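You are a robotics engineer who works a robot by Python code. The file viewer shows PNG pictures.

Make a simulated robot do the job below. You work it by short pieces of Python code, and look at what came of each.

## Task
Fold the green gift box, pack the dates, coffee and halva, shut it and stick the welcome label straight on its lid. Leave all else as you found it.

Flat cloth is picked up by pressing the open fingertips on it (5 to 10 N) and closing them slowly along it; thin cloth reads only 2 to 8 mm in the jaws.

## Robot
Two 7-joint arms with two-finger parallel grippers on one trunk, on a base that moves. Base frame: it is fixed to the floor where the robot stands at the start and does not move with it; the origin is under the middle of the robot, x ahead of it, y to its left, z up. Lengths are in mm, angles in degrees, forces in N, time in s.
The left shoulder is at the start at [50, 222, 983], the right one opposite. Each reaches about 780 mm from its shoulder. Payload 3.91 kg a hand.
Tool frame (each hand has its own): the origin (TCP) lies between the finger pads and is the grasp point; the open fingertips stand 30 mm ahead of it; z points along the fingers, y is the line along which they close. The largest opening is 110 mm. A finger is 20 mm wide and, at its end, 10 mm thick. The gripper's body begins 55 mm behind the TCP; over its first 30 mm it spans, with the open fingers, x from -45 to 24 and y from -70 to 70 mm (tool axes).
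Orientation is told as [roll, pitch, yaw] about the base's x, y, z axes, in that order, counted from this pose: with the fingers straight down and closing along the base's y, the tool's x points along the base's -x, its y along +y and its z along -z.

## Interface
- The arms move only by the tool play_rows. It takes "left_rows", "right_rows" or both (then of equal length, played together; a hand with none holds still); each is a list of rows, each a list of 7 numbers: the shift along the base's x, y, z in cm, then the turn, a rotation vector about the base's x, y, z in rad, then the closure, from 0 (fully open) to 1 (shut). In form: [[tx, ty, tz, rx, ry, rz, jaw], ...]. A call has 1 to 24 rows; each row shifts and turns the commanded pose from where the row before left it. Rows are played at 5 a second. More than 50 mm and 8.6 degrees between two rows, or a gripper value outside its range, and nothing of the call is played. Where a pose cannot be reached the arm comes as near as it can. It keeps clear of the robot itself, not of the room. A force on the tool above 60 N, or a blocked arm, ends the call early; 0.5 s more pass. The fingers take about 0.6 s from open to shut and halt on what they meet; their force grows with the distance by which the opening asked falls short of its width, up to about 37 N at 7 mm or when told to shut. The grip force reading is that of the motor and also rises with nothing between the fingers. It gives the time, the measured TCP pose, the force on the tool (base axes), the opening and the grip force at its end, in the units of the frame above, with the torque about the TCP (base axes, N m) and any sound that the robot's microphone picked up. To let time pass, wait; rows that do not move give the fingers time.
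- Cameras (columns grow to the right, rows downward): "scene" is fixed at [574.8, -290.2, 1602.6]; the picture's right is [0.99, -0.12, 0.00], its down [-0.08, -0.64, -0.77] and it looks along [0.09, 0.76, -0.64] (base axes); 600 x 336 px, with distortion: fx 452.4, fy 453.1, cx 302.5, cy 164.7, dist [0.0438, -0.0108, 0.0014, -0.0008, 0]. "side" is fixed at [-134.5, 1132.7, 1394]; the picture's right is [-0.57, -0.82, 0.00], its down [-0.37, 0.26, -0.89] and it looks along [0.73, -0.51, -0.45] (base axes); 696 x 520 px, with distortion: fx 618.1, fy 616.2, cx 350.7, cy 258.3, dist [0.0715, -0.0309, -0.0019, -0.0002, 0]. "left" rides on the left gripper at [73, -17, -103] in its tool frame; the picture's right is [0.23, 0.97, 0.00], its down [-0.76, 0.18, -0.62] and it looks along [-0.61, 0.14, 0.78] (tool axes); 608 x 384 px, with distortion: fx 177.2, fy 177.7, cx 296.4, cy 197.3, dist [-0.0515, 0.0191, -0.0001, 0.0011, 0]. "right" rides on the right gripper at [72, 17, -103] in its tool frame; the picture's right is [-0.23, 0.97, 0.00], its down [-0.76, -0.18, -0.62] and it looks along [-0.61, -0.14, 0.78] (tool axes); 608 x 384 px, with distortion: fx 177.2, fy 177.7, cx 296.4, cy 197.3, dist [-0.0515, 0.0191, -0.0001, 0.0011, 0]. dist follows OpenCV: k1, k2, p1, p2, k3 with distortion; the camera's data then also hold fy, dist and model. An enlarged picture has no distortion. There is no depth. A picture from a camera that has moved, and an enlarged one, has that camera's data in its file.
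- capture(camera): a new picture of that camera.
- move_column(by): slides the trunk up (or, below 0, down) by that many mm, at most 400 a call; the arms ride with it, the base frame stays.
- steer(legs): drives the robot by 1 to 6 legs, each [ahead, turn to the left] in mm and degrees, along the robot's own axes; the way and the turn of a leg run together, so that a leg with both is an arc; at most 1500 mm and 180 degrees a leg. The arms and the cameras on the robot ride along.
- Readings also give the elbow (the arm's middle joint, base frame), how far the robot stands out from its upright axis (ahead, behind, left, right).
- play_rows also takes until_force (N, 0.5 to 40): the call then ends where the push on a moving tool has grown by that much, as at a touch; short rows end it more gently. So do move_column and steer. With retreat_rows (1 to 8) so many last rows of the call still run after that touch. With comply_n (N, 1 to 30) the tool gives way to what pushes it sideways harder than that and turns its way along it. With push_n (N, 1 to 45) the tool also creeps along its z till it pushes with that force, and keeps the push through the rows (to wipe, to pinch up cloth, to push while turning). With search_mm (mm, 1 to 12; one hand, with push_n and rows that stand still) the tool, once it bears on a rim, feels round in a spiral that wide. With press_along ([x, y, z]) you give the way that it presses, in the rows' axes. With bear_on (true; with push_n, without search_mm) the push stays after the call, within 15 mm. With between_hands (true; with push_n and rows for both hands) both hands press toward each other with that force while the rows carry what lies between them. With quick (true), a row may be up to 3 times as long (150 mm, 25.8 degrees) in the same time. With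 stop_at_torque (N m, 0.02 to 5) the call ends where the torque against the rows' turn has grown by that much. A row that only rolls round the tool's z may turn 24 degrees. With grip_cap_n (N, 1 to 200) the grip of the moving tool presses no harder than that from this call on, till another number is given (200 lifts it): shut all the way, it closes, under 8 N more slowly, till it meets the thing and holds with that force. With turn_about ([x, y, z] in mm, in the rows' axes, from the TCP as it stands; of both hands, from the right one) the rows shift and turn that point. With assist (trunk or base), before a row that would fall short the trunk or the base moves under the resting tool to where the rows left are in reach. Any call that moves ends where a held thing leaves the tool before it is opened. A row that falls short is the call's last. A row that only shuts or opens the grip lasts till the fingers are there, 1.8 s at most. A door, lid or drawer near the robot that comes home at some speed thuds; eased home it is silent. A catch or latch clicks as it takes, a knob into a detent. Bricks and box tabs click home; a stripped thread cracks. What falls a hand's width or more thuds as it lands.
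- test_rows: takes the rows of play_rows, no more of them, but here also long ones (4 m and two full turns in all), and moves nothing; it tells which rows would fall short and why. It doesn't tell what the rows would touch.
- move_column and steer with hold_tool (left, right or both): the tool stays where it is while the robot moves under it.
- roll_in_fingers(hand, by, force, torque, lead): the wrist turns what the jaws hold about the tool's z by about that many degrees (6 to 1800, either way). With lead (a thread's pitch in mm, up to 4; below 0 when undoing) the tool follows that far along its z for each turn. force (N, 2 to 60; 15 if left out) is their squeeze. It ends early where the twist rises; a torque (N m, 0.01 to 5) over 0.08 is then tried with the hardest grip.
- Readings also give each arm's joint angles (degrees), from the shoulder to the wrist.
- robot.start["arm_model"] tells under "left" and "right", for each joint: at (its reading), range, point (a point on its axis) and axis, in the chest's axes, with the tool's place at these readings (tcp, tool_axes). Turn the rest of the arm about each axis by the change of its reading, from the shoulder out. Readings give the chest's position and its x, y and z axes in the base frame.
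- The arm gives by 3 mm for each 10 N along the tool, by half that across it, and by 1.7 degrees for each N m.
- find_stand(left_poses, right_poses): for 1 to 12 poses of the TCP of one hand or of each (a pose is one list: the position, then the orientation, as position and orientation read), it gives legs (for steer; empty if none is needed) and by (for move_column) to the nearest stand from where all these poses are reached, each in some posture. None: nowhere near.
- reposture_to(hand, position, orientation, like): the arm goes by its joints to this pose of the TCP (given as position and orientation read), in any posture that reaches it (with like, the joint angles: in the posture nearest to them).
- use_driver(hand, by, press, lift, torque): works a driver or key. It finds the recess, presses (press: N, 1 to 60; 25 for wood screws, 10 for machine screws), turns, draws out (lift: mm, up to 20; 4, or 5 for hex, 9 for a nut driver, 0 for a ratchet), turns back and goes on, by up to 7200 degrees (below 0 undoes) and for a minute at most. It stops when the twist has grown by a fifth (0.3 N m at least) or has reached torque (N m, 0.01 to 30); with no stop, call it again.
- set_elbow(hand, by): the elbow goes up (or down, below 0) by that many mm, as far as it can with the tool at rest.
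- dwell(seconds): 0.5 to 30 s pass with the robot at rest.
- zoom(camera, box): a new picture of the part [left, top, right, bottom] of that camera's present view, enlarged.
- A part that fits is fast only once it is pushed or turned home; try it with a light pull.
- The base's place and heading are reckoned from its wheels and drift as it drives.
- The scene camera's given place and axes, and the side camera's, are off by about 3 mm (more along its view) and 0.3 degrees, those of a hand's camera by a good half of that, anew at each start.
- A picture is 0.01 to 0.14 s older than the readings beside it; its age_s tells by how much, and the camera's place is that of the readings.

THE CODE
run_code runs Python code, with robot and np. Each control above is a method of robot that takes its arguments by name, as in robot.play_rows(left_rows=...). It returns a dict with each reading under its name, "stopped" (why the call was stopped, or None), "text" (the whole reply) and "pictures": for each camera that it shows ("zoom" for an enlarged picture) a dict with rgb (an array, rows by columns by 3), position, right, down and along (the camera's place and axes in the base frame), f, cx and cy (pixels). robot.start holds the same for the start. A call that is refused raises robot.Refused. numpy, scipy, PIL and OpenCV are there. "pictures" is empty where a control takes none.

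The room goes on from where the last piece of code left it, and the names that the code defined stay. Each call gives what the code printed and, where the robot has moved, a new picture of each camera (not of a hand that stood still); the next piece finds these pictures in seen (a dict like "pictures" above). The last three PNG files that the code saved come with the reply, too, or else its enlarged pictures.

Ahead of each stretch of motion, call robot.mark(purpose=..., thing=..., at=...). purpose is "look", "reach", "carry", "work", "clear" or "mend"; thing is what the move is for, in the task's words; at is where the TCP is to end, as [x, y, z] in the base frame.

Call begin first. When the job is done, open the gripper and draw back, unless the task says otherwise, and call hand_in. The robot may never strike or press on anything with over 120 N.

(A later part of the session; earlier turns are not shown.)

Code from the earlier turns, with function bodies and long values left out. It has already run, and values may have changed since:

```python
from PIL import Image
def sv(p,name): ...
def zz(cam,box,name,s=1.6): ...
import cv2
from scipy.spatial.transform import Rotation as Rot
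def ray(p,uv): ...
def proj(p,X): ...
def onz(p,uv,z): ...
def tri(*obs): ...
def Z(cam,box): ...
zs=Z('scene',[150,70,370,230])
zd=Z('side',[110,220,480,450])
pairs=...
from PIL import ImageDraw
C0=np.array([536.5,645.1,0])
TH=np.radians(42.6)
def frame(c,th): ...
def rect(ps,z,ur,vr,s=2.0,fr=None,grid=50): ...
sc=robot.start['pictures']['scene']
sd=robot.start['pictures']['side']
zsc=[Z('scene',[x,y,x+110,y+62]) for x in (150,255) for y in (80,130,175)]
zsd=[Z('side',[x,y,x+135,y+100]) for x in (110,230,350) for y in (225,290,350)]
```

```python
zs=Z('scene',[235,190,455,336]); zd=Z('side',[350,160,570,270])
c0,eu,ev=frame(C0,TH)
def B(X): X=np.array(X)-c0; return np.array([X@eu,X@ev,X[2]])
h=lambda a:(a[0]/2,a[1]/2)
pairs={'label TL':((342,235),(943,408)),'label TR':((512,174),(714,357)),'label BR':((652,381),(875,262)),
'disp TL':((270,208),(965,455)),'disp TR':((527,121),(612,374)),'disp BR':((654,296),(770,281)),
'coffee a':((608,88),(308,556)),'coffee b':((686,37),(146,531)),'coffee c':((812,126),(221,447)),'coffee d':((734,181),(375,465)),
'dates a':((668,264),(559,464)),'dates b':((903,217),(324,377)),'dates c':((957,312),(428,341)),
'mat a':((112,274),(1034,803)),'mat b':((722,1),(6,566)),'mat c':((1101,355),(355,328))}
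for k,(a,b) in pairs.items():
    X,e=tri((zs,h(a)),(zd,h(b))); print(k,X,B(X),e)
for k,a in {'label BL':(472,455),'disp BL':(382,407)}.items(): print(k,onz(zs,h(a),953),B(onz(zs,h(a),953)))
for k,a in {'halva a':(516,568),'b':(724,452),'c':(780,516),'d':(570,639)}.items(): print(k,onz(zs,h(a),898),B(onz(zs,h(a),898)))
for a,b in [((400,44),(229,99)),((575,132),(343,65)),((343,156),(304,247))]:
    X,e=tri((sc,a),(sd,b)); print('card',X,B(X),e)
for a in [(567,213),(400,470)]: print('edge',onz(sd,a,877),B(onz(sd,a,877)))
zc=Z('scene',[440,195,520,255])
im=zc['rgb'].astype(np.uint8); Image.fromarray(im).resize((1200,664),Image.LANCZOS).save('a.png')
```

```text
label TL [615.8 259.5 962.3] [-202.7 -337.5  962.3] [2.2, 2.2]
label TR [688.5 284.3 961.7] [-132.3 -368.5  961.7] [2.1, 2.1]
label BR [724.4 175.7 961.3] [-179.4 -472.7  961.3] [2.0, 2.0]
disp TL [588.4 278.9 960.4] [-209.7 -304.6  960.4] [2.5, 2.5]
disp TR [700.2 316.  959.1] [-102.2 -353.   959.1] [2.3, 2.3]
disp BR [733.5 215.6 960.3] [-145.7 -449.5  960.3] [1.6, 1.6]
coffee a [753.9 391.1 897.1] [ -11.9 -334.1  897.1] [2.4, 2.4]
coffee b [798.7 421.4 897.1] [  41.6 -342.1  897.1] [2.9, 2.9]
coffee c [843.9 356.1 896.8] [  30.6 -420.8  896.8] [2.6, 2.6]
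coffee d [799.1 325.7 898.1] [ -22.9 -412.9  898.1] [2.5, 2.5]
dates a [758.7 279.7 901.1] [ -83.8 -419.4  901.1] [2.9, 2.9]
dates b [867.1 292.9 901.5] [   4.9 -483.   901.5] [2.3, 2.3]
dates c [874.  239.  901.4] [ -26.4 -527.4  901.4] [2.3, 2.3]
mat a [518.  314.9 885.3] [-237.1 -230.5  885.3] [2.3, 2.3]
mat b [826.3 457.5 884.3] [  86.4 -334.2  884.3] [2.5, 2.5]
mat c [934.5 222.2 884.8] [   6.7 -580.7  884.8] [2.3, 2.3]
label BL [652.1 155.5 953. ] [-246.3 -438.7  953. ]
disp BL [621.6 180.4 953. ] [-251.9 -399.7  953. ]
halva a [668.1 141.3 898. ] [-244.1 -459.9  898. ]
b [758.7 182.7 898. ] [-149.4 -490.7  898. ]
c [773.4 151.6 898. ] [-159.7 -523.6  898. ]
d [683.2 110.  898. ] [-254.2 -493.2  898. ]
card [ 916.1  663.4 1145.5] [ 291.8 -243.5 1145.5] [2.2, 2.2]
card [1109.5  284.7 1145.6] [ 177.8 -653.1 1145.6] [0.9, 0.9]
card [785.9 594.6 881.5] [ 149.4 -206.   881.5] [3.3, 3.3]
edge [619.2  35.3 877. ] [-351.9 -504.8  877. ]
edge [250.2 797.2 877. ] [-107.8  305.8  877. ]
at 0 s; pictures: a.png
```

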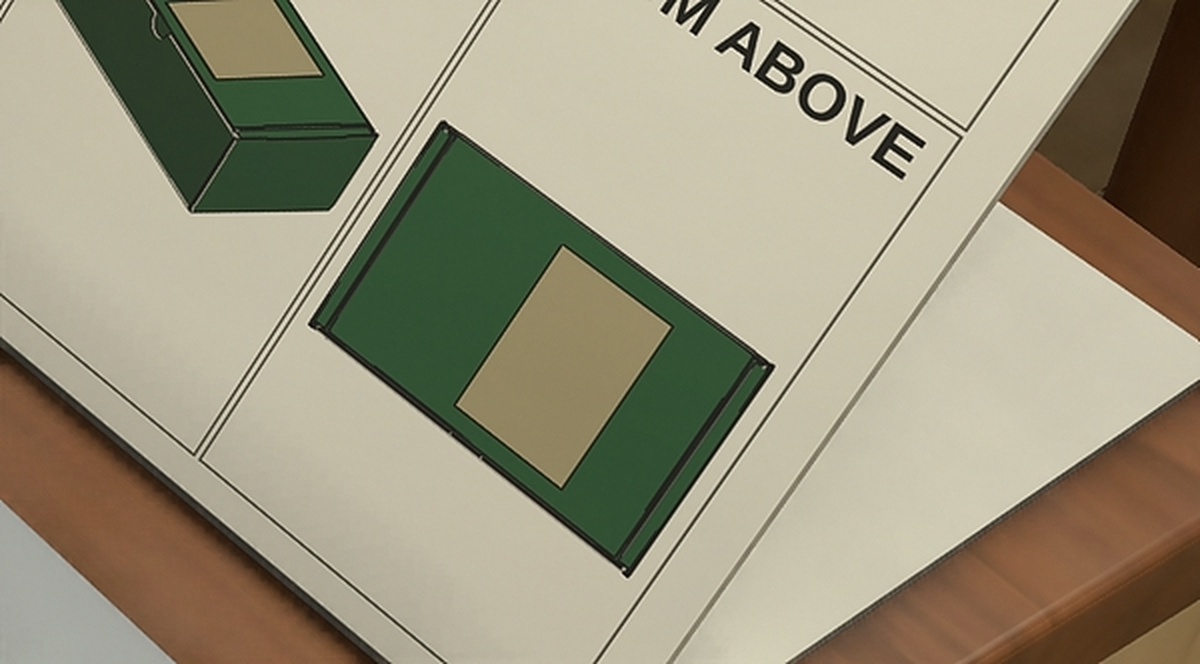

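```python
Hm=cv2.getPerspectiveTransform(np.float32([(444,121),(774,367),(628,577),(310,324)]),np.float32([(73,114),(73,-114),(-73,-114),(-73,114)]))
print(cv2.perspectiveTransform(np.float32([[(563,244),(672,326),(562,488),(457,405)]]),Hm))
AM=robot.start['arm_model']
def fk(side,q):
    m=AM[side]; R=np.eye(3); t=np.zeros(3); pts=[];axs=[]
    for i in range(7):
        p=np.array(m['point'][i]);a=np.array(m['axis'][i]);a=a/np.linalg.norm(a)
        pw=R@p+t; aw=R@a; pts.append(pw);axs.append(aw)
        Ri=Rot.from_rotvec(aw*np.radians(q[i]-m['at'][i])).as_matrix()
        R=Ri@R; t=Ri@(t-pw)+pw
    return R@np.array(m['tcp'])+t, R@np.array(m['tool_axes']).T, np.array(pts),np.array(axs)
print(fk('left',np.zeros(7))[2]); print(fk('right',np.zeros(7))[2]); print(fk('left',np.zeros(7))[:2]); print(fk('right',np.zeros(7))[:2])
R0=np.diag([-1.,1,-1])
def rpy2R(o): return Rot.from_euler('xyz',o,degrees=True).as_matrix()@R0
def R2rpy(R): return Rot.from_matrix(R@R0.T).as_euler('xyz',degrees=True)
def Rz(a): return Rot.from_euler('z',a,degrees=True).as_matrix()
def Rx(a): return Rot.from_euler('x',a,degrees=True).as_matrix()
def Ry(a): return Rot.from_euler('y',a,degrees=True).as_matrix()
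zz('side',[380,250,696,520],'a.png',1.4)
p=robot.start['pictures']
Image.fromarray(np.vstack([p['left']['rgb'],p['right']['rgb']]).astype(np.uint8)).resize((1216,1536),Image.LANCZOS).save('b.png')
```

```text
[[[ 57.   18.3]
  [ 57.  -56.8]
  [-56.2 -57.3]
  [-56.2  17.1]]]
[[  50.   157.8    0. ]
 [  50.   222.2    0. ]
 [  50.   222.1  -89.3]
 [  70.   222.2 -297.6]
 [  50.   222.2 -389.8]
 [  50.   222.2 -585.6]
 [  50.   222.3 -640.6]]
[[  50.  -157.8    0. ]
 [  50.  -222.2    0. ]
 [  50.  -222.3  -89.2]
 [  70.  -222.3 -297.6]
 [  50.  -222.3 -389.8]
 [  50.  -222.4 -585.5]
 [  50.  -222.4 -640.5]]
(array([  50. ,  222.3, -775.6]), array([[-1.,  0.,  0.],
       [ 0.,  1.,  0.],
       [-0.,  0., -1.]]))
(array([  50. , -222.4, -775.5]), array([[-1.,  0., -0.],
       [ 0.,  1., -0.],
       [ 0., -0., -1.]]))
at 0 s; pictures: a.png, b.png
```

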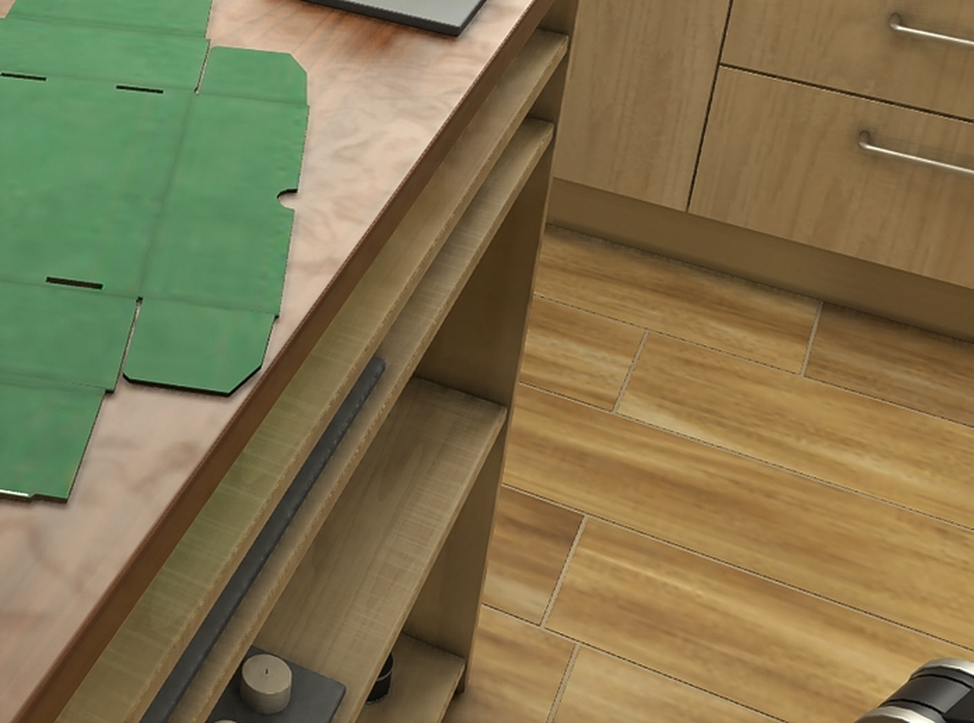

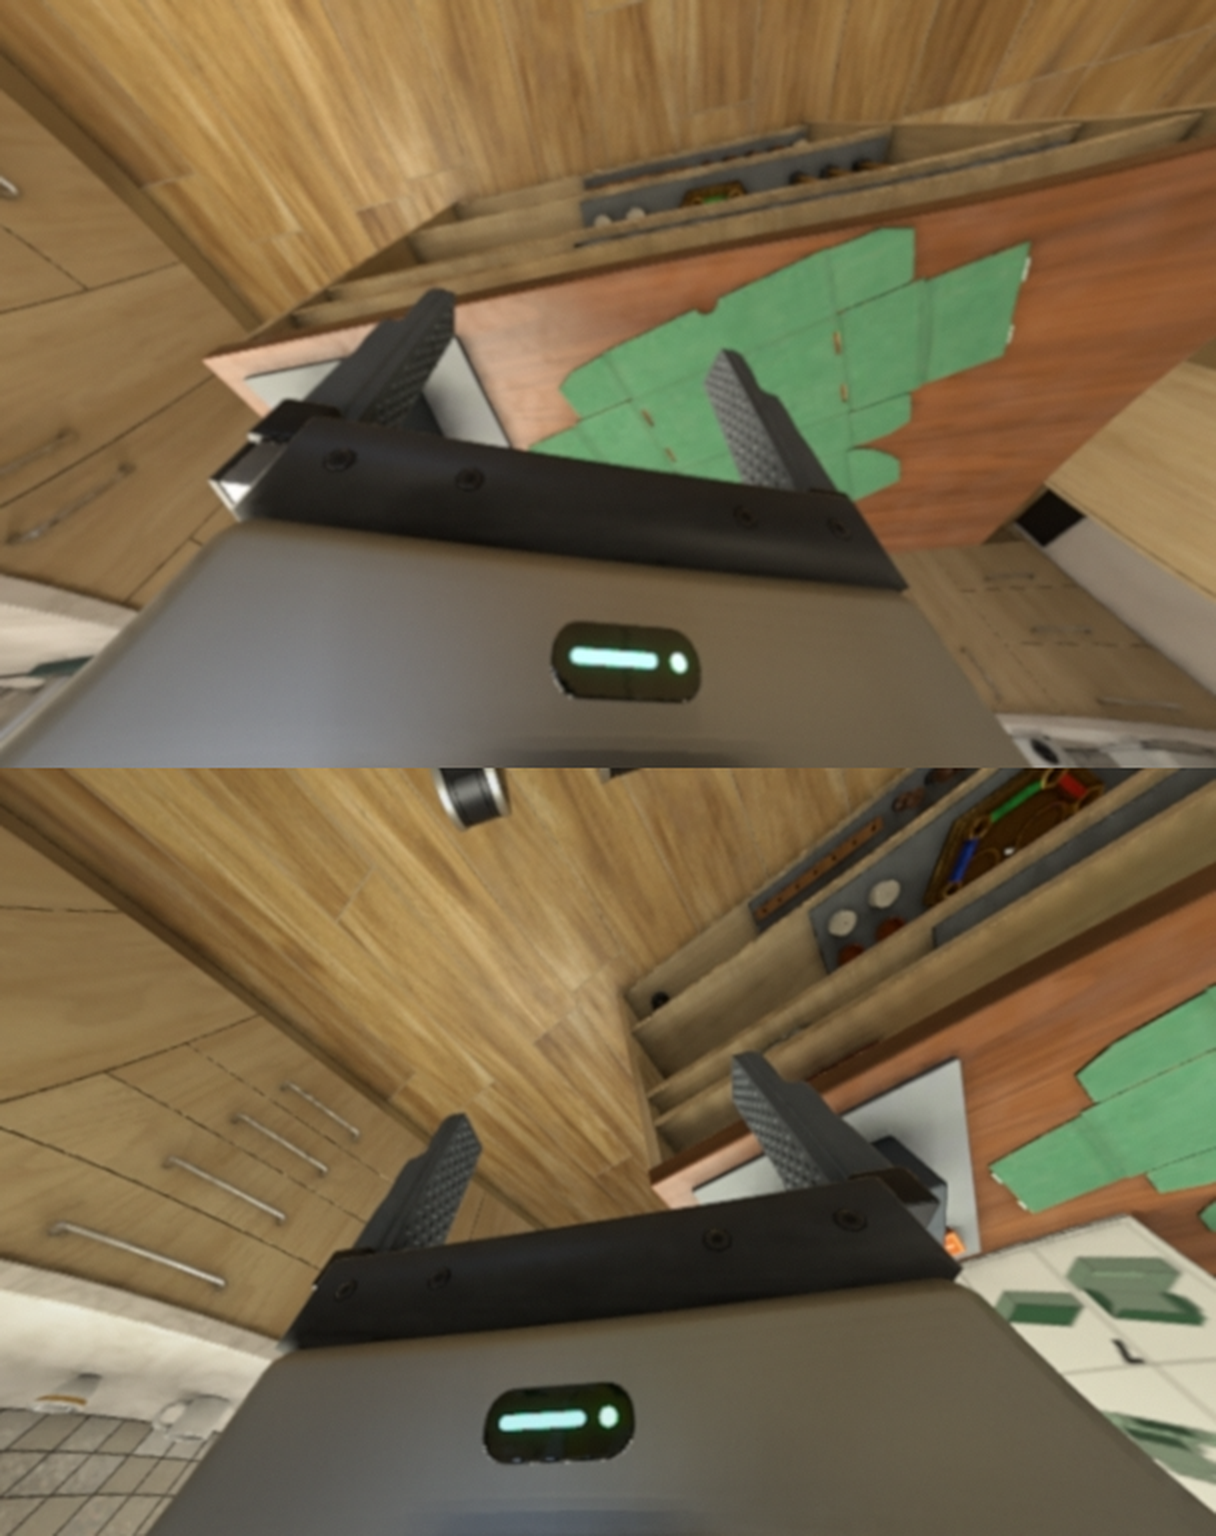

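```python
pl=robot.start['pictures']['left']; pr=robot.start['pictures']['right']
e1=onz(sd,(567,213),877); e2=onz(sd,(250,797),877)
zd=Z('side',[380,250,696,520]); s=1.4
E=[onz(zd,(a/s,b/s),877) for a,b in [(3,697),(250,362),(520,8)]]
E=np.array(E); d=E[0]-E[2]; d/=np.linalg.norm(d); nh=np.array([d[1],-d[0],0]); lh=d
print(E,nh*100,np.degrees(np.arctan2(nh[1],nh[0])),E@nh)
print('floor corner side',onz(zd,(466/s,690/s),0),onz(zd,(466/s,690/s),0)@nh)
print('floor corner right cam',onz(pr,(312,112),0),onz(pr,(312,112),0)@nh)
for uv in [(228,101),(400,62)]: print(onz(pl,uv,0),onz(pl,uv,0)@nh)
print('blank centre n,l',C0@nh,C0@lh)
rect([pr,pl],0,(-900,1400),(-1000,1600),s=0.4,fr=frame([0,0,0],0),grid=200).save('a.png')
rect([sd,sc],0,(-900,1400),(-1000,1600),s=0.4,fr=frame([0,0,0],0),grid=200).save('b.png')
```

```text
[[242.3 879.1 877. ]
 [340.4 665.2 877. ]
 [527.2 244.9 877. ]] [91.2 41.   0. ] 24.19573416391463 [581.3 583.1 581.3]
floor corner side [613.7  50.8   0. ] 580.6170776654175
floor corner right cam [610.2  70.1   0. ] 585.2903967145705
[608.3  47.7   0. ] 574.3852380540748
[193.8 963.3   0. ] 571.6125551921299
blank centre n,l 753.7663545986196 368.54110038787815
at 0 s; pictures: a.png, b.png
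```

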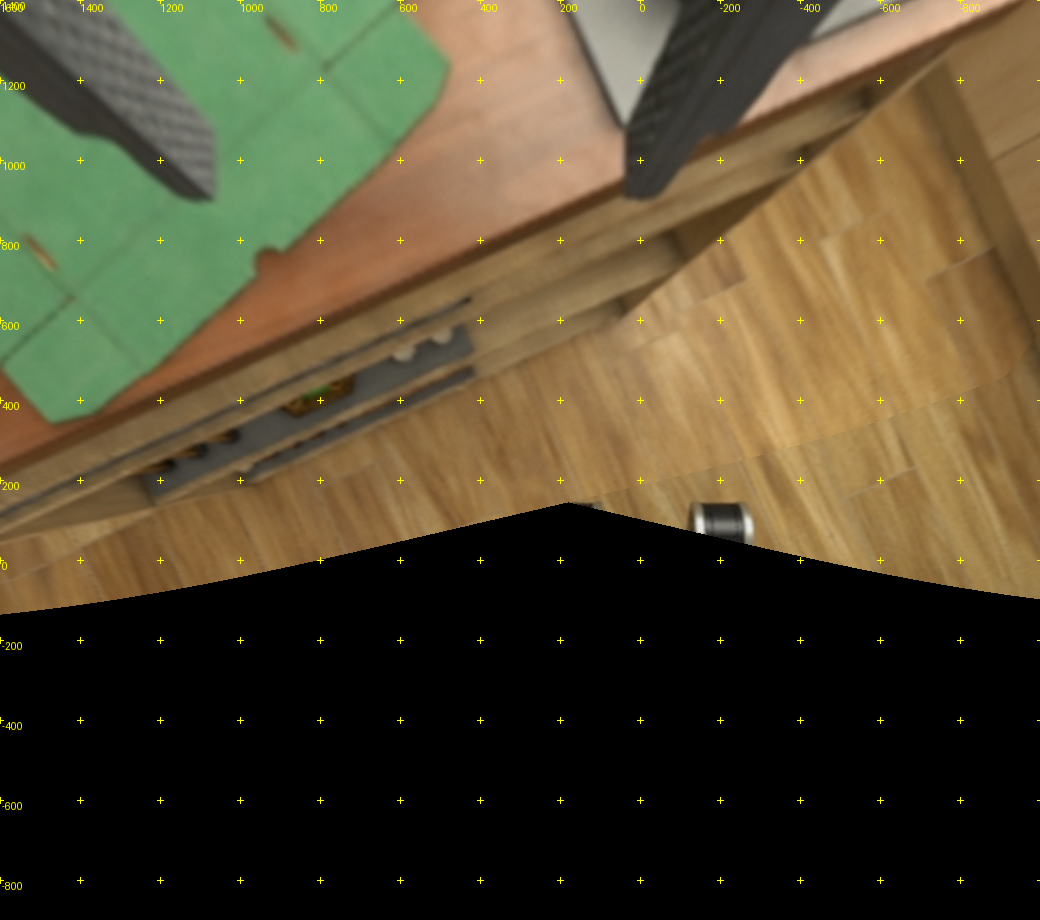

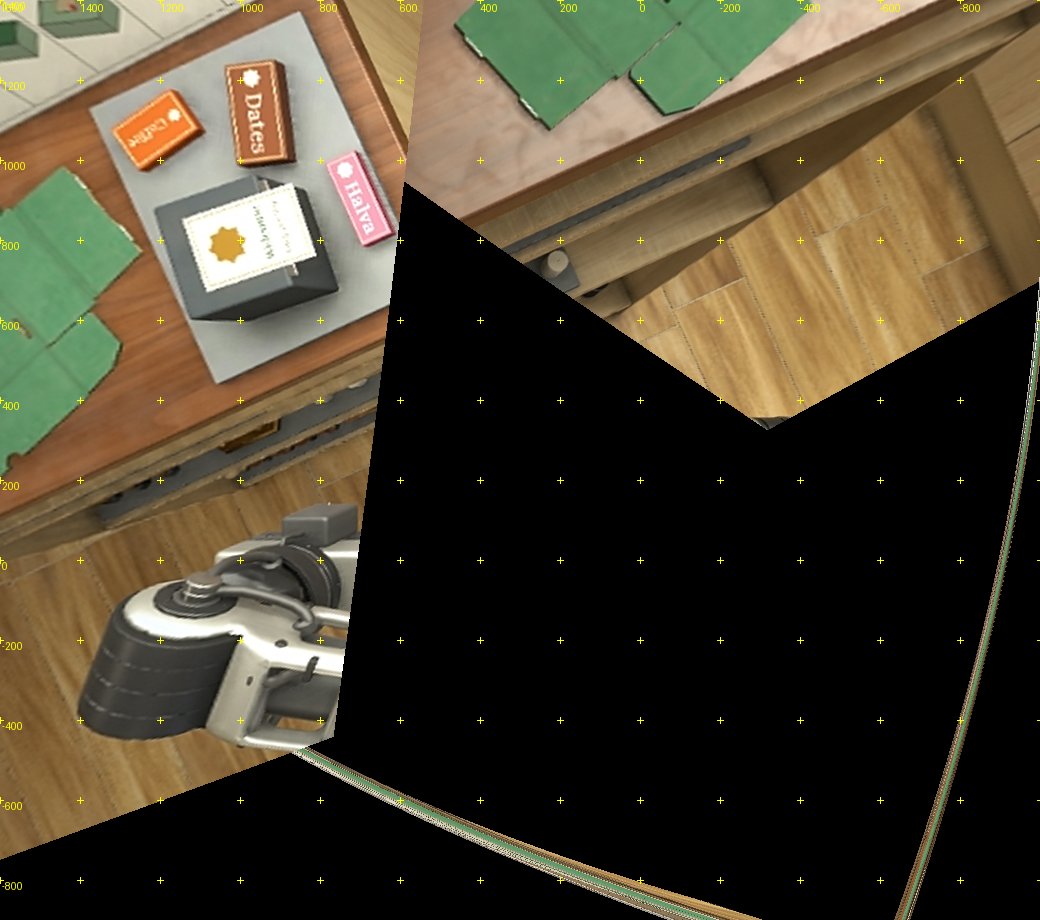

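```python
from scipy.optimize import least_squares
ZT=877.0
def toolR(zdir,xhint):
    z=np.array(zdir,float);z/=np.linalg.norm(z); x=np.array(xhint,float); x-=z*(x@z); x/=np.linalg.norm(x)
    return np.stack([x,np.cross(z,x),z],1)
def ik(side,p,R,q0,w=0.02):
    rg=np.array(AM[side]['range']); mid=rg.mean(1); hw=(rg[:,1]-rg[:,0])/2
    def f(q):
        t,Rr,_,_=fk(side,q)
        return np.r_[t-p,200*Rot.from_matrix(Rr@R.T).as_rotvec(),w*(q-q0),1.0*((q-mid)/hw)**6]
    s=least_squares(f,np.clip(q0,rg[:,0]+.1,rg[:,1]-.1),bounds=(rg[:,0],rg[:,1]))
    return s.x,np.linalg.norm(s.fun[:6])
def chk(stand,zc,poses):
    Rb=Rz(stand[2]); pb=np.array([stand[0],stand[1],zc]); RB=Rz(42.6); cB=np.array([537,643,ZT])
    q={s:np.array(AM[s]['at']) for s in ('left','right')}
    for name,side,tip,R in poses:
        p=np.array(tip,float)-30*R[:,2]
        qq,e=ik(side,Rb.T@(cB+RB@p-pb),Rb.T@RB@R,q[side]); q[side]=qq
        print(f'{name:12s}',np.round(qq),round(e,1),'elbow',np.round(fk(side,qq)[2][3]+[0,0,zc-ZT]))
poses=[('front catch','left',(-95,40,0),Rz(-90)@R0),('front end','left',(0,50,45),Rz(-90)@R0),
('flap catch','left',(220,115,0),Ry(-10)@R0),('flap pinch','left',(220,130,28),Rx(-45)@Ry(-10)@R0),('flap top','left',(50,130,145),Ry(-60)@Rx(-45)@Ry(-10)@R0),
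('back ear','left',(85,160,30),Rx(-40)@R0),('side catch','left',(0,212,0),R0),('side over','left',(0,60,85),R0),('side in','left',(0,108,15),R0),
('hold','right',(0,-60,3),Rx(25)@R0),('r ear','right',(85,-160,30),Rx(40)@Ry(-10)@R0),('r side','right',(0,-212,0),R0),('r over','right',(0,-60,85),R0),
('coffee','right',(10,-378,10),R0),('dates','right',(-55,-473,10),Rz(54)@R0),('halva','right',(-202,-492,10),Rz(-18)@R0),('pack','right',(0,30,8),R0)]
for zc in (983,1130):
    print(zc); chk((126,433,24.2),zc,poses)
```

```text
983
front catch  [-66. 147.  86. 116. 112. -82.  10.] 40.1 elbow [288. 368. 211.]
front end    [-66. 147.  88.  98. 111. -91.  -6.] 37.5 elbow [288. 368. 211.]
flap catch   [-66. 147.  69.  71. 103. -74.  53.] 48.9 elbow [290. 369. 205.]
flap pinch   [-66. 137.  61.  65. 146. -55.  27.] 0.0 elbow [263. 414. 190.]
flap top     [-53. 104.  72. 139.  44. -39.  88.] 0.1 elbow [127. 506. 157.]
back ear     [-60. 119.  68.  96. 132. -63.  45.] 0.0 elbow [193. 473. 179.]
side catch   [-44. 131.  55. 112. 117. -83.  70.] 0.0 elbow [201. 437. 247.]
side over    [-63. 147.  90.  95. 114. -95.  83.] 36.6 elbow [281. 368. 226.]
side in      [-59. 146.  74.  99. 115. -88.  80.] 0.0 elbow [275. 371. 234.]
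hold         [ 99.  26. -86.  78. 117. -85.  35.] 0.0 elbow [ 322. -336.  153.]
r ear        [ 95.  24. -79.  44. 122. -89.   9.] 0.0 elbow [ 329. -324.  135.]
r side       [108.  31. -97.  73. 104. -96.  24.] 0.0 elbow [ 304. -357.  185.]
r over       [ 119.   11.  -97.   67.  117. -100.   38.] 0.0 elbow [ 310. -260.  247.]
coffee       [ 109.   30. -108.   39.  106.  -98.  -10.] 0.0 elbow [ 305. -354.  186.]
dates        [ 110.   40. -109.   37.  103.  -99.  -77.] 0.0 elbow [ 277. -401.  182.]
halva        [ 124.   72. -111.   76.   97. -103.    2.] 0.0 elbow [ 144. -500.  161.]
pack         [ 113.    1. -100.   71.  115.  -90.   49.] 0.0 elbow [ 325. -208.  221.]
1130
front catch  [-66. 147.  60. 123.  98. -55.  12.] 61.3 elbow [291. 370. 349.]
front end    [-66. 147.  64. 107. 106. -65.  -5.] 43.5 elbow [290. 369. 351.]
flap catch   [-66. 147.  46.  81. 107. -47.  58.] 71.0 elbow [291. 372. 345.]
flap pinch   [-66. 141.  36.  76. 164. -30.  12.] 29.6 elbow [275. 400. 335.]
flap top     [-42. 125.  16. 140. 150.  47. -25.] 0.0 elbow [182. 462. 373.]
back ear     [-56. 130.  31.  98. 158. -35.  14.] 0.0 elbow [225. 444. 349.]
side catch   [-49. 142.  30. 116. 110. -50.  72.] 0.0 elbow [245. 396. 398.]
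side over    [-66. 147.  70. 104. 108. -74.  85.] 29.9 elbow [290. 369. 353.]
side in      [-66. 147.  57. 107. 105. -65.  84.] 10.1 elbow [291. 370. 348.]
hold         [ 86.  27. -94.  81. 109. -70.  30.] 0.0 elbow [ 323. -341.  233.]
r ear        [ 80.  25. -81.  47. 120. -77.   1.] 0.0 elbow [ 324. -331.  210.]
r side       [ 91.  33. -98.  78.  92. -83.  27.] 0.0 elbow [ 311. -366.  254.]
r over       [100.  16. -95.  81. 100. -90.  46.] 0.0 elbow [ 337. -285.  304.]
coffee       [ 91.  35. -99.  48.  96. -85.  -6.] 0.0 elbow [ 306. -376.  255.]
dates        [ 91.  46. -98.  46.  96. -85. -73.] 0.0 elbow [ 271. -422.  253.]
halva        [ 93.  77. -98.  81.  92. -85.   4.] 0.0 elbow [ 137. -507.  255.]
pack         [ 91.   3. -96.  76.  92. -84.  55.] 0.0 elbow [ 348. -217.  255.]
at 0 s; pictures: none, as the robot has not moved
```

```python
def chk(stand,zc,poses,q=None):
    Rb=Rz(stand[2]); pb=np.array([stand[0],stand[1],zc]); RB=Rz(42.6); cB=np.array([537,643,ZT])
    q=q or {s:np.array([95,35,-90,80,105,-85,0.]) for s in ('left','right')}
    for name,side,tip,R in poses:
        p=np.array(tip,float)-30*R[:,2]
        qq,e=ik(side,Rb.T@(cB+RB@p-pb),Rb.T@RB@R,q[side]); q[side]=qq
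        print(f'{name:12s}',np.round(qq),round(e,1),'elbow',np.round(fk(side,qq)[2][3]+[0,0,zc-ZT]))
chk((126,433,24.2),1110,poses[:9])
from scipy.optimize import fsolve
def drive(a,s,Rr=150,hf=24.2):
    a_=np.radians(a);h=np.radians(hf)
    return np.array([0.8+s*np.cos(a_)+Rr*(np.sin(a_)-np.sin(h)),1.4+s*np.sin(a_)+Rr*(np.cos(h)-np.cos(a_))])
a,s=fsolve(lambda x:drive(*x)-[124,432],[80,300]); legs=[[0,a+0.2],[s,0],[150*np.radians(a-24.2),24.2-a]]; print(legs)
```

```text
front catch  [ 95.  22. -98. 111.  92. -83.  17.] 0.0 elbow [332. 317. 254.]
front end    [ 99.  26. -96.  95.  98. -88.  -2.] 0.0 elbow [324. 332. 274.]
flap catch   [  92.   21. -100.   50.   90.  -78.   48.] 0.0 elbow [335. 309. 241.]
flap pinch   [ 77.  46. -77.  66. 113. -56.  31.] 0.0 elbow [265. 424. 187.]
flap top     [ 11.  48. -10. 141.  32. -50.  48.] 0.0 elbow [108. 441.  39.]
back ear     [ 37.  41. -17.  98.  81. -92.  48.] 0.0 elbow [204. 413.  63.]
side catch   [  56.   50.  -51.  116.   76. -109.   75.] 0.0 elbow [225. 441. 132.]
side over    [  86.   25.  -71.   96.   88. -107.   88.] 0.0 elbow [327. 331. 220.]
side in      [ 82.  36. -80. 105.  85. -97.  86.] 0.0 elbow [300. 383. 203.]
[[0, np.float64(83.65528070509265)], [np.float64(312.9180063908927), 0], [np.float64(155.12996212460004), np.float64(-59.255280705092645)]]
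at 0 s; pictures: none, as the robot has not moved
```

```python
robot.mark(purpose='reach',thing='green gift box',at=[484,616,1074])
r=robot.steer(legs=[[float(a),float(b)] for a,b in legs]); print(r['text'])
```

```text
t: 12.6
left_position: [277.0, 977.4, 1095.0]
left_orientation: [-0.1, 0.0, 26.6]
left_contact_force: [-0.7, 0.2, 0.0]
left_ft_torque: [-0.03, -0.01, -0.01]
left_width: 109.9
left_grip_force: 0.0
left_joint angles: [-15.3, 131.7, 31.1, 72.0, 126.8, -109.7, 5.9]
left_elbow: [30.3, 868.8, 1176.1]
right_position: [470.3, 621.1, 1073.9]
right_orientation: [-0.1, 0.0, 26.5]
right_contact_force: [-0.2, 0.3, -0.2]
right_ft_torque: [0.0, 0.03, 0.03]
right_width: 109.7
right_grip_force: 0.0
right_joint angles: [126.5, 4.3, -86.7, 66.4, 122.4, -108.7, 68.6]
right_elbow: [478.2, 351.3, 1162.4]
trunk travel left (down, up): [-225.0, 257.0]
robot x, y, heading: [114.2, 421.9, 26.4]
stands out: [448.0, 293.0, 508.0, 293.0]
chest position: [120.7, 422.1, 983.3]
chest axes: [[0.895, 0.4461, 0.0], [-0.4461, 0.895, 0.0], [0.0, 0.0, 1.0]]
stops so far: 1
stopped in leg 3: the robot was blocked (the scanner: something stands in the base's way); the commanded pose is now the measured one
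at 13 s; pictures: scene, right, left, side
```

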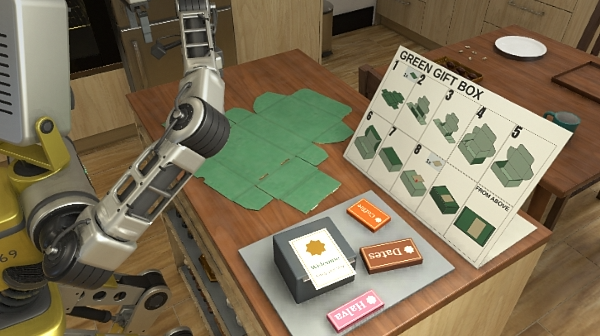

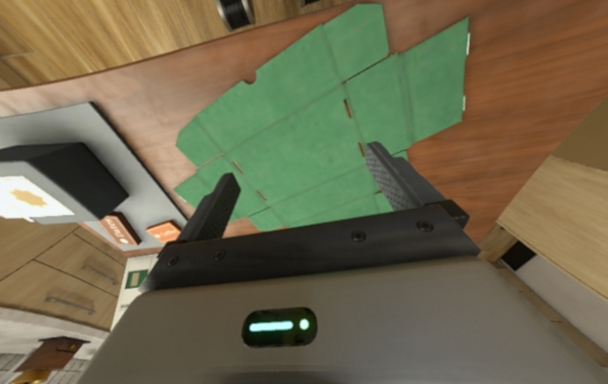

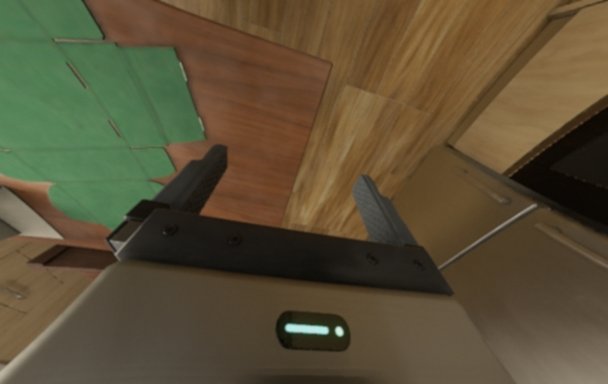

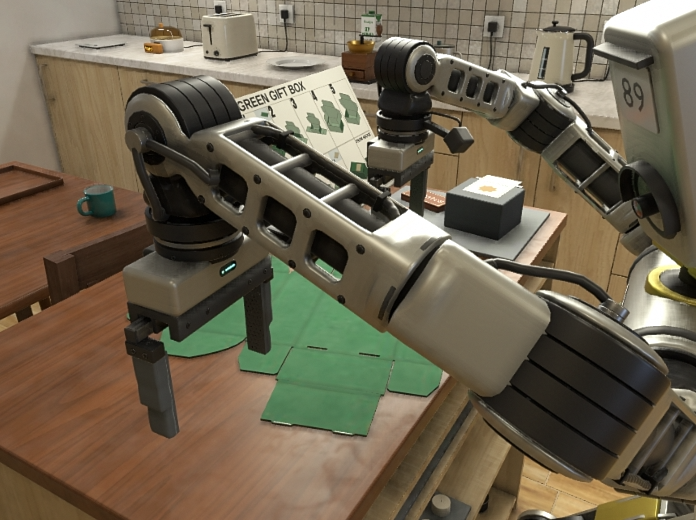

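```python
def tiles(cam,box,nx,ny,ov=6):
    x0,y0,x1,y1=box; w=(x1-x0)/nx;h=(y1-y0)/ny; out=[]
    W,Hh={'left':(608,384),'right':(608,384),'scene':(600,336),'side':(696,520)}[cam]
    for i in range(nx):
        for j in range(ny):
            out.append(Z(cam,[int(max(0,x0+i*w-ov)),int(max(0,y0+j*h-ov)),int(min(W,x0+(i+1)*w+ov)),int(min(Hh,y0+(j+1)*h+ov))]))
    return out
tr=tiles('right',[165,0,480,235],3,3); tl=tiles('left',[0,0,215,235],2,3)
R1=dict(seen)
rect([seen['right']]+tr,880,(-200,300),(-320,320)).save('a.png')
rect([seen['left']]+tl,880,(-200,300),(-320,320)).save('b.png')
```

```text
at 13 s; pictures: a.png, b.png
```

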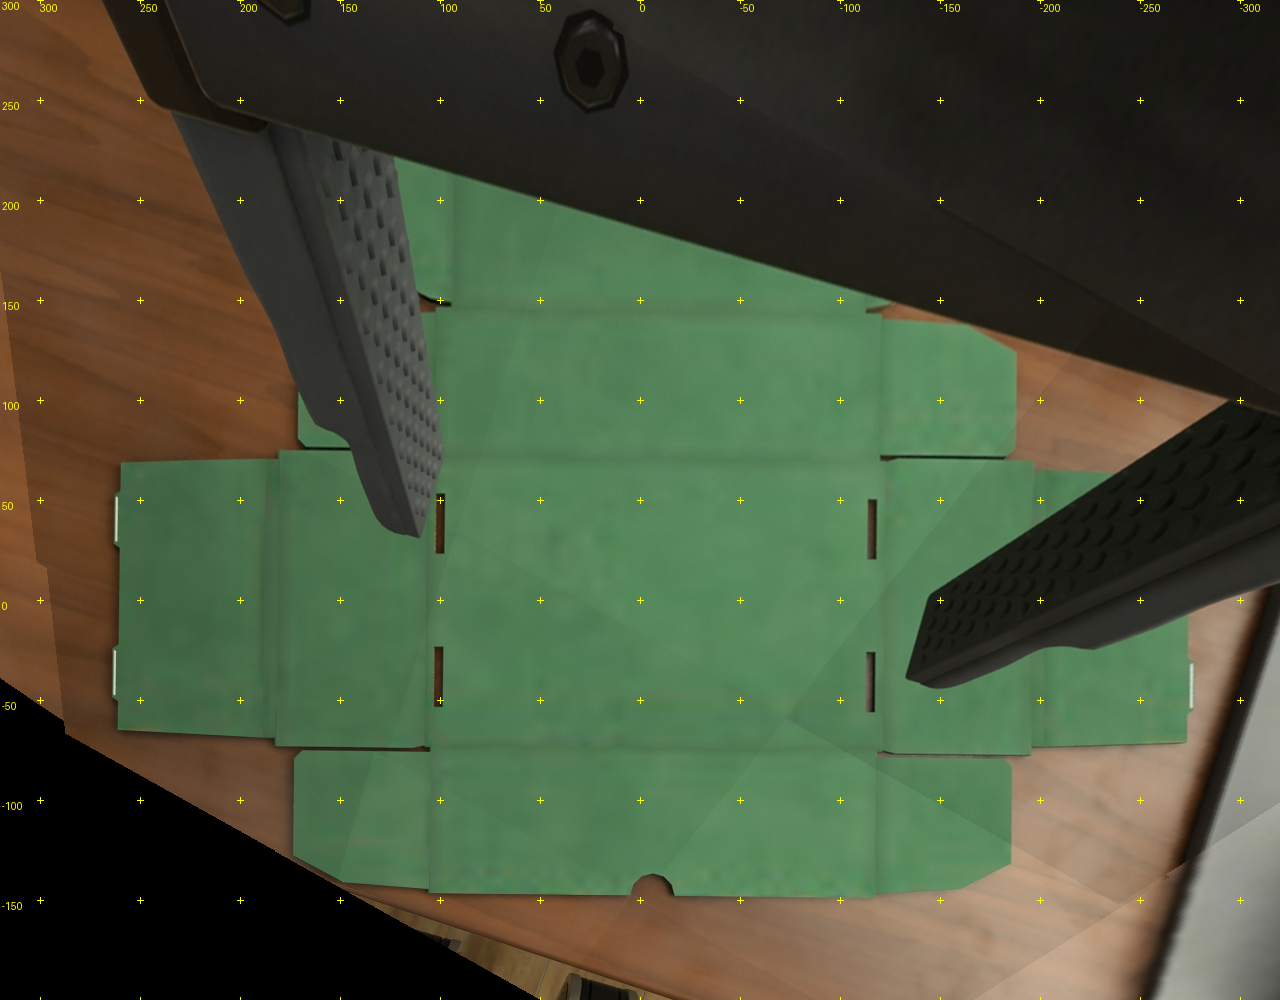

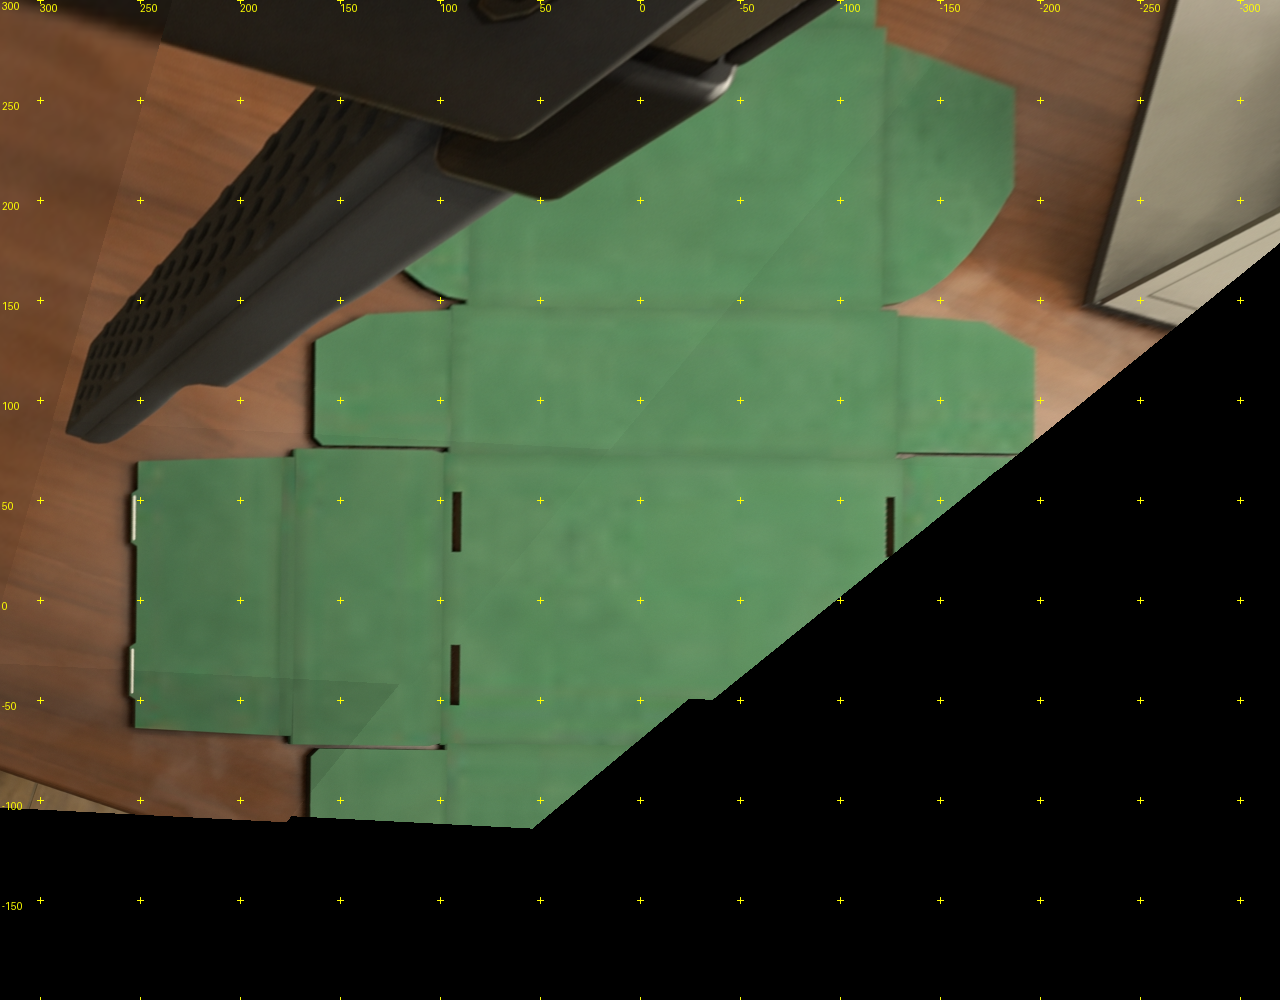

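```python
def unrect(px,umax,z=880,s=2.0,vmax=320,fr=None):
    c,eu,ev=fr or frame(C0,TH); X=c+(umax-px[1]/s)*eu+(vmax-px[0]/s)*ev; X[2]=z; return X
OB={'scene':(400,{1:(432.5,735),2:(431.5,886),3:(857,735),4:(856.5,886),5:(120,680),7:(1172,942),8:(642,1078),9:(977,301),10:(1172,680),11:(290,1064),12:(998,1065)}),
'side':(400,{1:(430,717.5),2:(429,869.5),3:(859.5,720),4:(858.5,871.5),5:(114,661),6:(113,924),7:(1174,929),8:(642,1063),9:(980,283),10:(1176,665),11:(287,1047),12:(999,1050)}),
'right':(300,{1:(440,523.5),2:(438.5,676.5),3:(872,529),4:(870.5,682),5:(121,463),6:(118,730),7:(1187,742),8:(652,874),11:(293,856),12:(1011,863)}),
'left':(300,{1:(456.5,521.5),2:(455,675),3:(890.5,527),5:(139,462),6:(135,727),9:(1014,89)})}
cams0={'scene':sc,'side':sd,'right':R1['right'],'left':R1['left']}
names=list(cams0)
def solve(zfix=None,extra=None):
    def f(x):
        P={i+1:np.r_[x[2*i:2*i+2],x[24]] for i in range(12)}; res=[]
        dr=x[25:28]
        for k,n in enumerate(names):
            dp=x[28+6*k:31+6*k]; dw=x[31+6*k:34+6*k]; fixed=k<2
            res+=list(dp/(3 if fixed else 1.5))+list(dw/(0.3 if fixed else 0.17))
            o=cams0[n]['position']+dp; Rc=Rot.from_rotvec(np.radians(dw)).as_matrix()
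            if fixed: o=Rz(dr[2])@(o-C0)+C0+[dr[0],dr[1],0]; Rc=Rz(dr[2])@Rc
            for i,px in OB[n][1].items():
                d=unrect(px,OB[n][0])-cams0[n]['position']; d=Rc@d/np.linalg.norm(d)
                res+=list(np.cross(P[i]-o,d)/0.3)
            if extra and fixed:
                for (nn,d,X) in extra:
                    if nn==n: res+=list(np.cross(X-o,Rc@d)/0.7)
        res+=list(dr/[10,10,1])
        if zfix: res.append((x[24]-zfix)/0.3)
        return np.array(res)
    x0=np.zeros(52); x0[24]=883
    for i in range(12): x0[2*i:2*i+2]=unrect(OB['side'][1][i+1],400)[:2]
    s=least_squares(f,x0); x=s.x
    P=x[:24].reshape(12,2); c=P[:4].mean(0); dv=(P[4]+P[5]-P[6]-P[9]); th=np.degrees(np.arctan2(dv[1],dv[0]))-90
    print('z',x[24].round(1),'c',c,'th',round(th,2),'drift',x[25:28],'cost',round(s.cost,1)); print(x[28:].reshape(4,6).round(2).tolist())
    print(((P-c)@Rz(th)[:2,:2]).T)
    return x,c,th
x,c,th=solve()
BC=np.r_[c,x[24]-3]; BTH=th
ST=dict(r)
def upd(r):
    for k,v in r.items():
        if k not in('pictures',): ST[k]=v
    return r
def cur(side): return np.array(ST[side+'_position'],float),rpy2R(ST[side+'_orientation'])
def toB(X): return Rz(BTH).T@(np.array(X,float)-BC)
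def toW(X): return BC+Rz(BTH)@np.array(X,float)
def PB(pt,Rb,loc=(0,0,30)):
    "TCP pose (world) that puts the tool point loc on box-frame point pt, with box-frame orientation Rb"
    return toW(np.array(pt,float)-Rb@np.array(loc,float)),Rz(BTH)@Rb
def curB(side,loc=(0,0,30)):
    p,R=cur(side); return toB(p+R@np.array(loc,float)),Rz(BTH).T@R
def J(w): return float(np.clip(1-w/110,0,1))
JAW={'left':0.0,'right':0.0}
def rows_from(start,poses):
    p0,Ra=start; rows=[]
    for p,R,j in poses:
        rows.append([float(a) for a in np.r_[(p-p0)/10,Rot.from_matrix(R@Ra.T).as_rotvec(),j]]); p0,Ra=p,R
    return rows
from scipy.interpolate import PchipInterpolator
def spline(start,j0,wps,v=35,wv=7.0,n=None,ease=True):
    "smooth poses through waypoints (p,R,jaw); v mm and wv deg per row at most"
    Ps=[start[0]]+[w[0] for w in wps]; Rs=[start[1]]+[w[1] for w in wps]; Js=[j0]+[w[2] for w in wps]
    d=[max(np.linalg.norm(Ps[i+1]-Ps[i])/v,np.degrees(Rot.from_matrix(Rs[i+1]@Rs[i].T).magnitude())/wv,0.3) for i in range(len(wps))]
    t=np.r_[0,np.cumsum(d)]; f=PchipInterpolator(t,np.array(Ps)) if len(wps)>1 else (lambda s:Ps[0]+(Ps[1]-Ps[0])*s/t[-1])
    from scipy.spatial.transform import Slerp
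    sl=Slerp(t,Rot.from_matrix(np.array(Rs)))
    N=n or max(1,int(np.ceil(t[-1]*(1.15 if ease else 1))))
    while True:
        s=np.arange(1,N+1)/N
        if ease: s=0.7*s+0.3*(0.5-0.5*np.cos(np.pi*s))
        s=np.clip(s*t[-1],0,t[-1])
        out=[(np.array(f(a)),sl(a).as_matrix(),float(np.interp(a,t,Js))) for a in s]
        rr=np.array(rows_from(start,out))
        if n or (np.linalg.norm(rr[:,:3],axis=1).max()<4.9 and np.linalg.norm(rr[:,3:6],axis=1).max()<0.148): return out
        N+=1
def brief(r,sides=('left','right')):
    for s in sides:
        t,Rb=curB(s); print(s,'tipB',t,'zdir',(Rb[:,2]*100).round(),'F(B)',Rz(BTH).T@np.array(ST[s+'_contact_force']),'T(B)*100',100*Rz(BTH).T@np.array(ST[s+'_ft_torque']),'w',ST[s+'_width'],'q',np.round(ST[s+'_joint angles']))
    keys=set(k for k in r.keys())
    extra=[l for l in r['text'].split('\n') if not any(l.startswith(a) for a in ('left_pos','left_ori','left_contact_force:','left_ft','left_wid','left_grip','left_joint','left_elb','right_pos','right_ori','right_contact_force:','right_ft','right_wid','right_grip','right_joint','right_elb','trunk tr','robot x','stands out','chest','stops so'))]
    print(' | '.join(extra))
def play(poses,start=None,quiet=False,**kw):
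    "poses: {side:[(p,R,jaw)...]}"
    rows={s:rows_from((start or {}).get(s) or cur(s),ps) for s,ps in poses.items()}
    N=max(len(v) for v in rows.values())
    for s in rows: rows[s]+= [[0.,0,0,0,0,0,rows[s][-1][6]]]*(N-len(rows[s]))
    k=int(np.ceil(N/24)); m=int(np.ceil(N/k))
    for i in range(0,N,m):
        r=upd(robot.play_rows(**{s+'_rows':v[i:i+m] for s,v in rows.items()},**kw))
        for s in rows: JAW[s]=rows[s][i:i+m][-1][6]
        if r['stopped']: break
    if not quiet: brief(r,tuple(poses))
    return r
def test(poses):
    rows={s:rows_from(cur(s),ps) for s,ps in poses.items()}
    N=max(len(v) for v in rows.values())
    for s in rows: rows[s]+= [[0.,0,0,0,0,0,rows[s][-1][6]]]*(N-len(rows[s]))
    print(robot.test_rows(**{s+'_rows':v for s,v in rows.items()})['text'])
def W(pt,Rb,w,loc=(0,0,30)):
    p,R=PB(pt,Rb,loc); return (p,R,J(w))
def sp(side,wps,**kw): return spline(cur(side),JAW[side],wps,**kw)
def mark(purpose,thing,w): robot.mark(purpose=purpose,thing=thing,at=[float(round(a,1)) for a in w[0]])
```

```text
z 883.3 c [541.3 637. ] th 41.88 drift [ 5.3 -6.8 -0.3] cost 8.7
[[0.48, 0.93, -0.54, 0.23, 0.09, -0.17], [-0.01, -1.54, 2.12, -0.03, 0.06, -0.13], [1.49, 0.12, -0.44, -0.16, -0.15, -0.11], [-1.61, 0.04, 0.04, 0.08, 0.03, 0.01]]
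[[  37.9  -37.8   37.7  -37.9   65.5  -65.7  -65.7 -133.9  255.2   65.5 -126.9 -126.7]
 [ 106.8  106.8 -106.8 -106.8  264.1  264.3 -264.7    0.4 -165.5 -264.2  177.4 -177.7]]
at 13 s; pictures: none, as the robot has not moved
```

```python
RL1=Ry(-3)@Rz(-90)@R0
wl=W((-165,150,190),RL1,110,loc=(0,-55,30))
mark('reach','green gift box',wl)
r=upd(robot.move_column(by=125)); brief(r); print(r['chest position'],r['trunk travel left (down, up)'])
def ikw(side,p,R,q0):
    A=np.array(ST['chest axes']).T; return ik(side,A.T@(p-np.array(ST['chest position'])),A.T@R,np.array(q0,float))
qq,e=ikw('left',wl[0],wl[1],[95,35,-90,100,100,-90,0]); print(qq,e)
```

```text
left tipB [ 30.7 430.6 308.3] zdir [  -0.   -0. -100.] F(B) [-0.1 -0.4  0.3] T(B)*100 [ 1.3  1.5 -3. ] w 109.9 q [ -15.  132.   31.   72.  127. -110.    6.]
right tipB [-63.1  34.3 288.3] zdir [  -0.   -0. -100.] F(B) [-1.4 -0.5  0. ] T(B)*100 [-2.  -2.2 -1. ] w 109.7 q [ 126.    4.  -87.   66.  122. -109.   69.]
t: 14.6
[120.8, 422.6, 1107.6] [-350.0, 132.0]
[ 120.6   38.9  -85.1  117.   119.6 -100.1    6.9] 0.005106513722156284
at 15 s; pictures: scene, right, left, side
```

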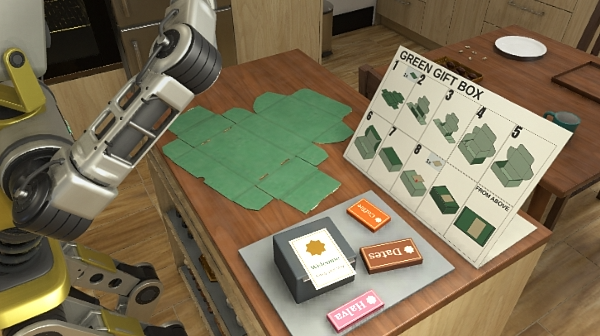

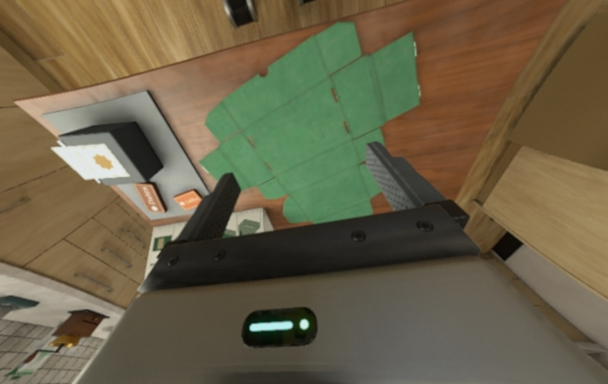

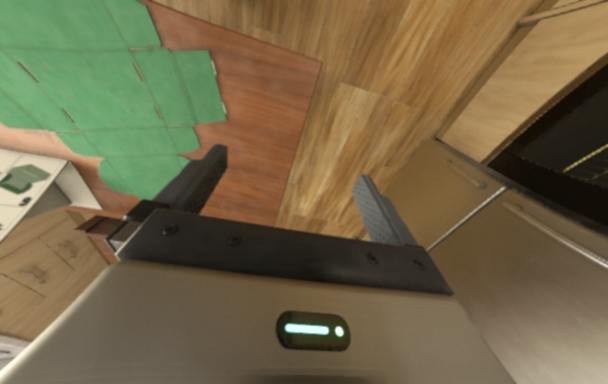

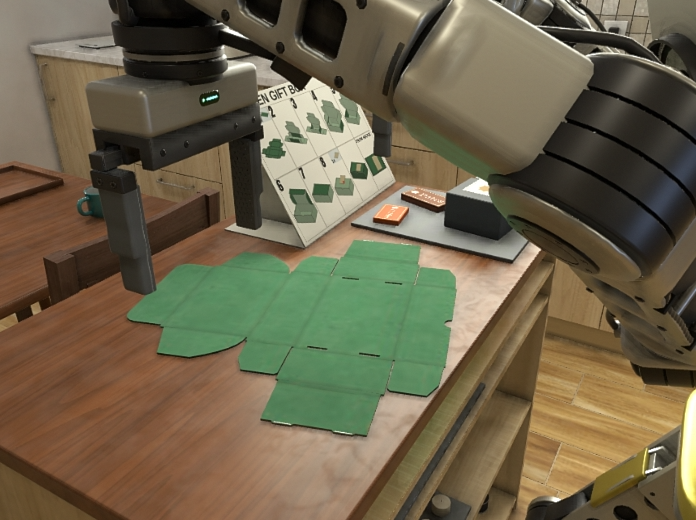

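```python
RH=Rx(20)@R0; locH=(0,-10,30)
w1=W((0,-66,60),RH,0,loc=locH); w2=W((0,-66,14),RH,0,loc=locH)
mark('reach','green gift box',w2)
r=play({'right':sp('right',[w1,w2],v=40)})
wl=W((-160,110,150),RL1,110,loc=(0,-55,30))
qq,e=ikw('left',wl[0],wl[1],[100,35,-88,110,105,-90,10]); print(qq,e)
mark('reach','green gift box',wl)
r=upd(robot.reposture_to(hand='left',position=[float(a) for a in wl[0]],orientation=[float(a) for a in R2rpy(wl[1])],like=[float(a) for a in qq])); brief(r)
```

```text
right tipB [ -0.1 -57.1  18.9] zdir [ -0.  34. -94.] F(B) [0.2 0.8 0.3] T(B)*100 [-0.2  2.8 -1. ] w 0.0 q [ 94.  28. -97.  82. 111. -74.  35.]
t: 16.8 | right joints allow a turn about the tool's z of: [160.0, -210.0]
[114.8  31.9 -87.1 114.9 113.  -95.9   9.8] 0.0030833102794808856
left tipB [-105.1  110.5  153.9] zdir [   5.   -0. -100.] F(B) [ 0.2  0.2 -0.1] T(B)*100 [-7.1 -0.4  3. ] w 109.9 q [112.  32. -84. 115. 111. -98.  11.]
right tipB [  2.  -57.4  18.2] zdir [  0.  34. -94.] F(B) [ 0.4  0.3 -0.8] T(B)*100 [2.1 0.8 1. ] w 0.0 q [ 94.  28. -96.  82. 110. -74.  35.]
t: 21.6
at 22 s; pictures: scene, right, left, side
```

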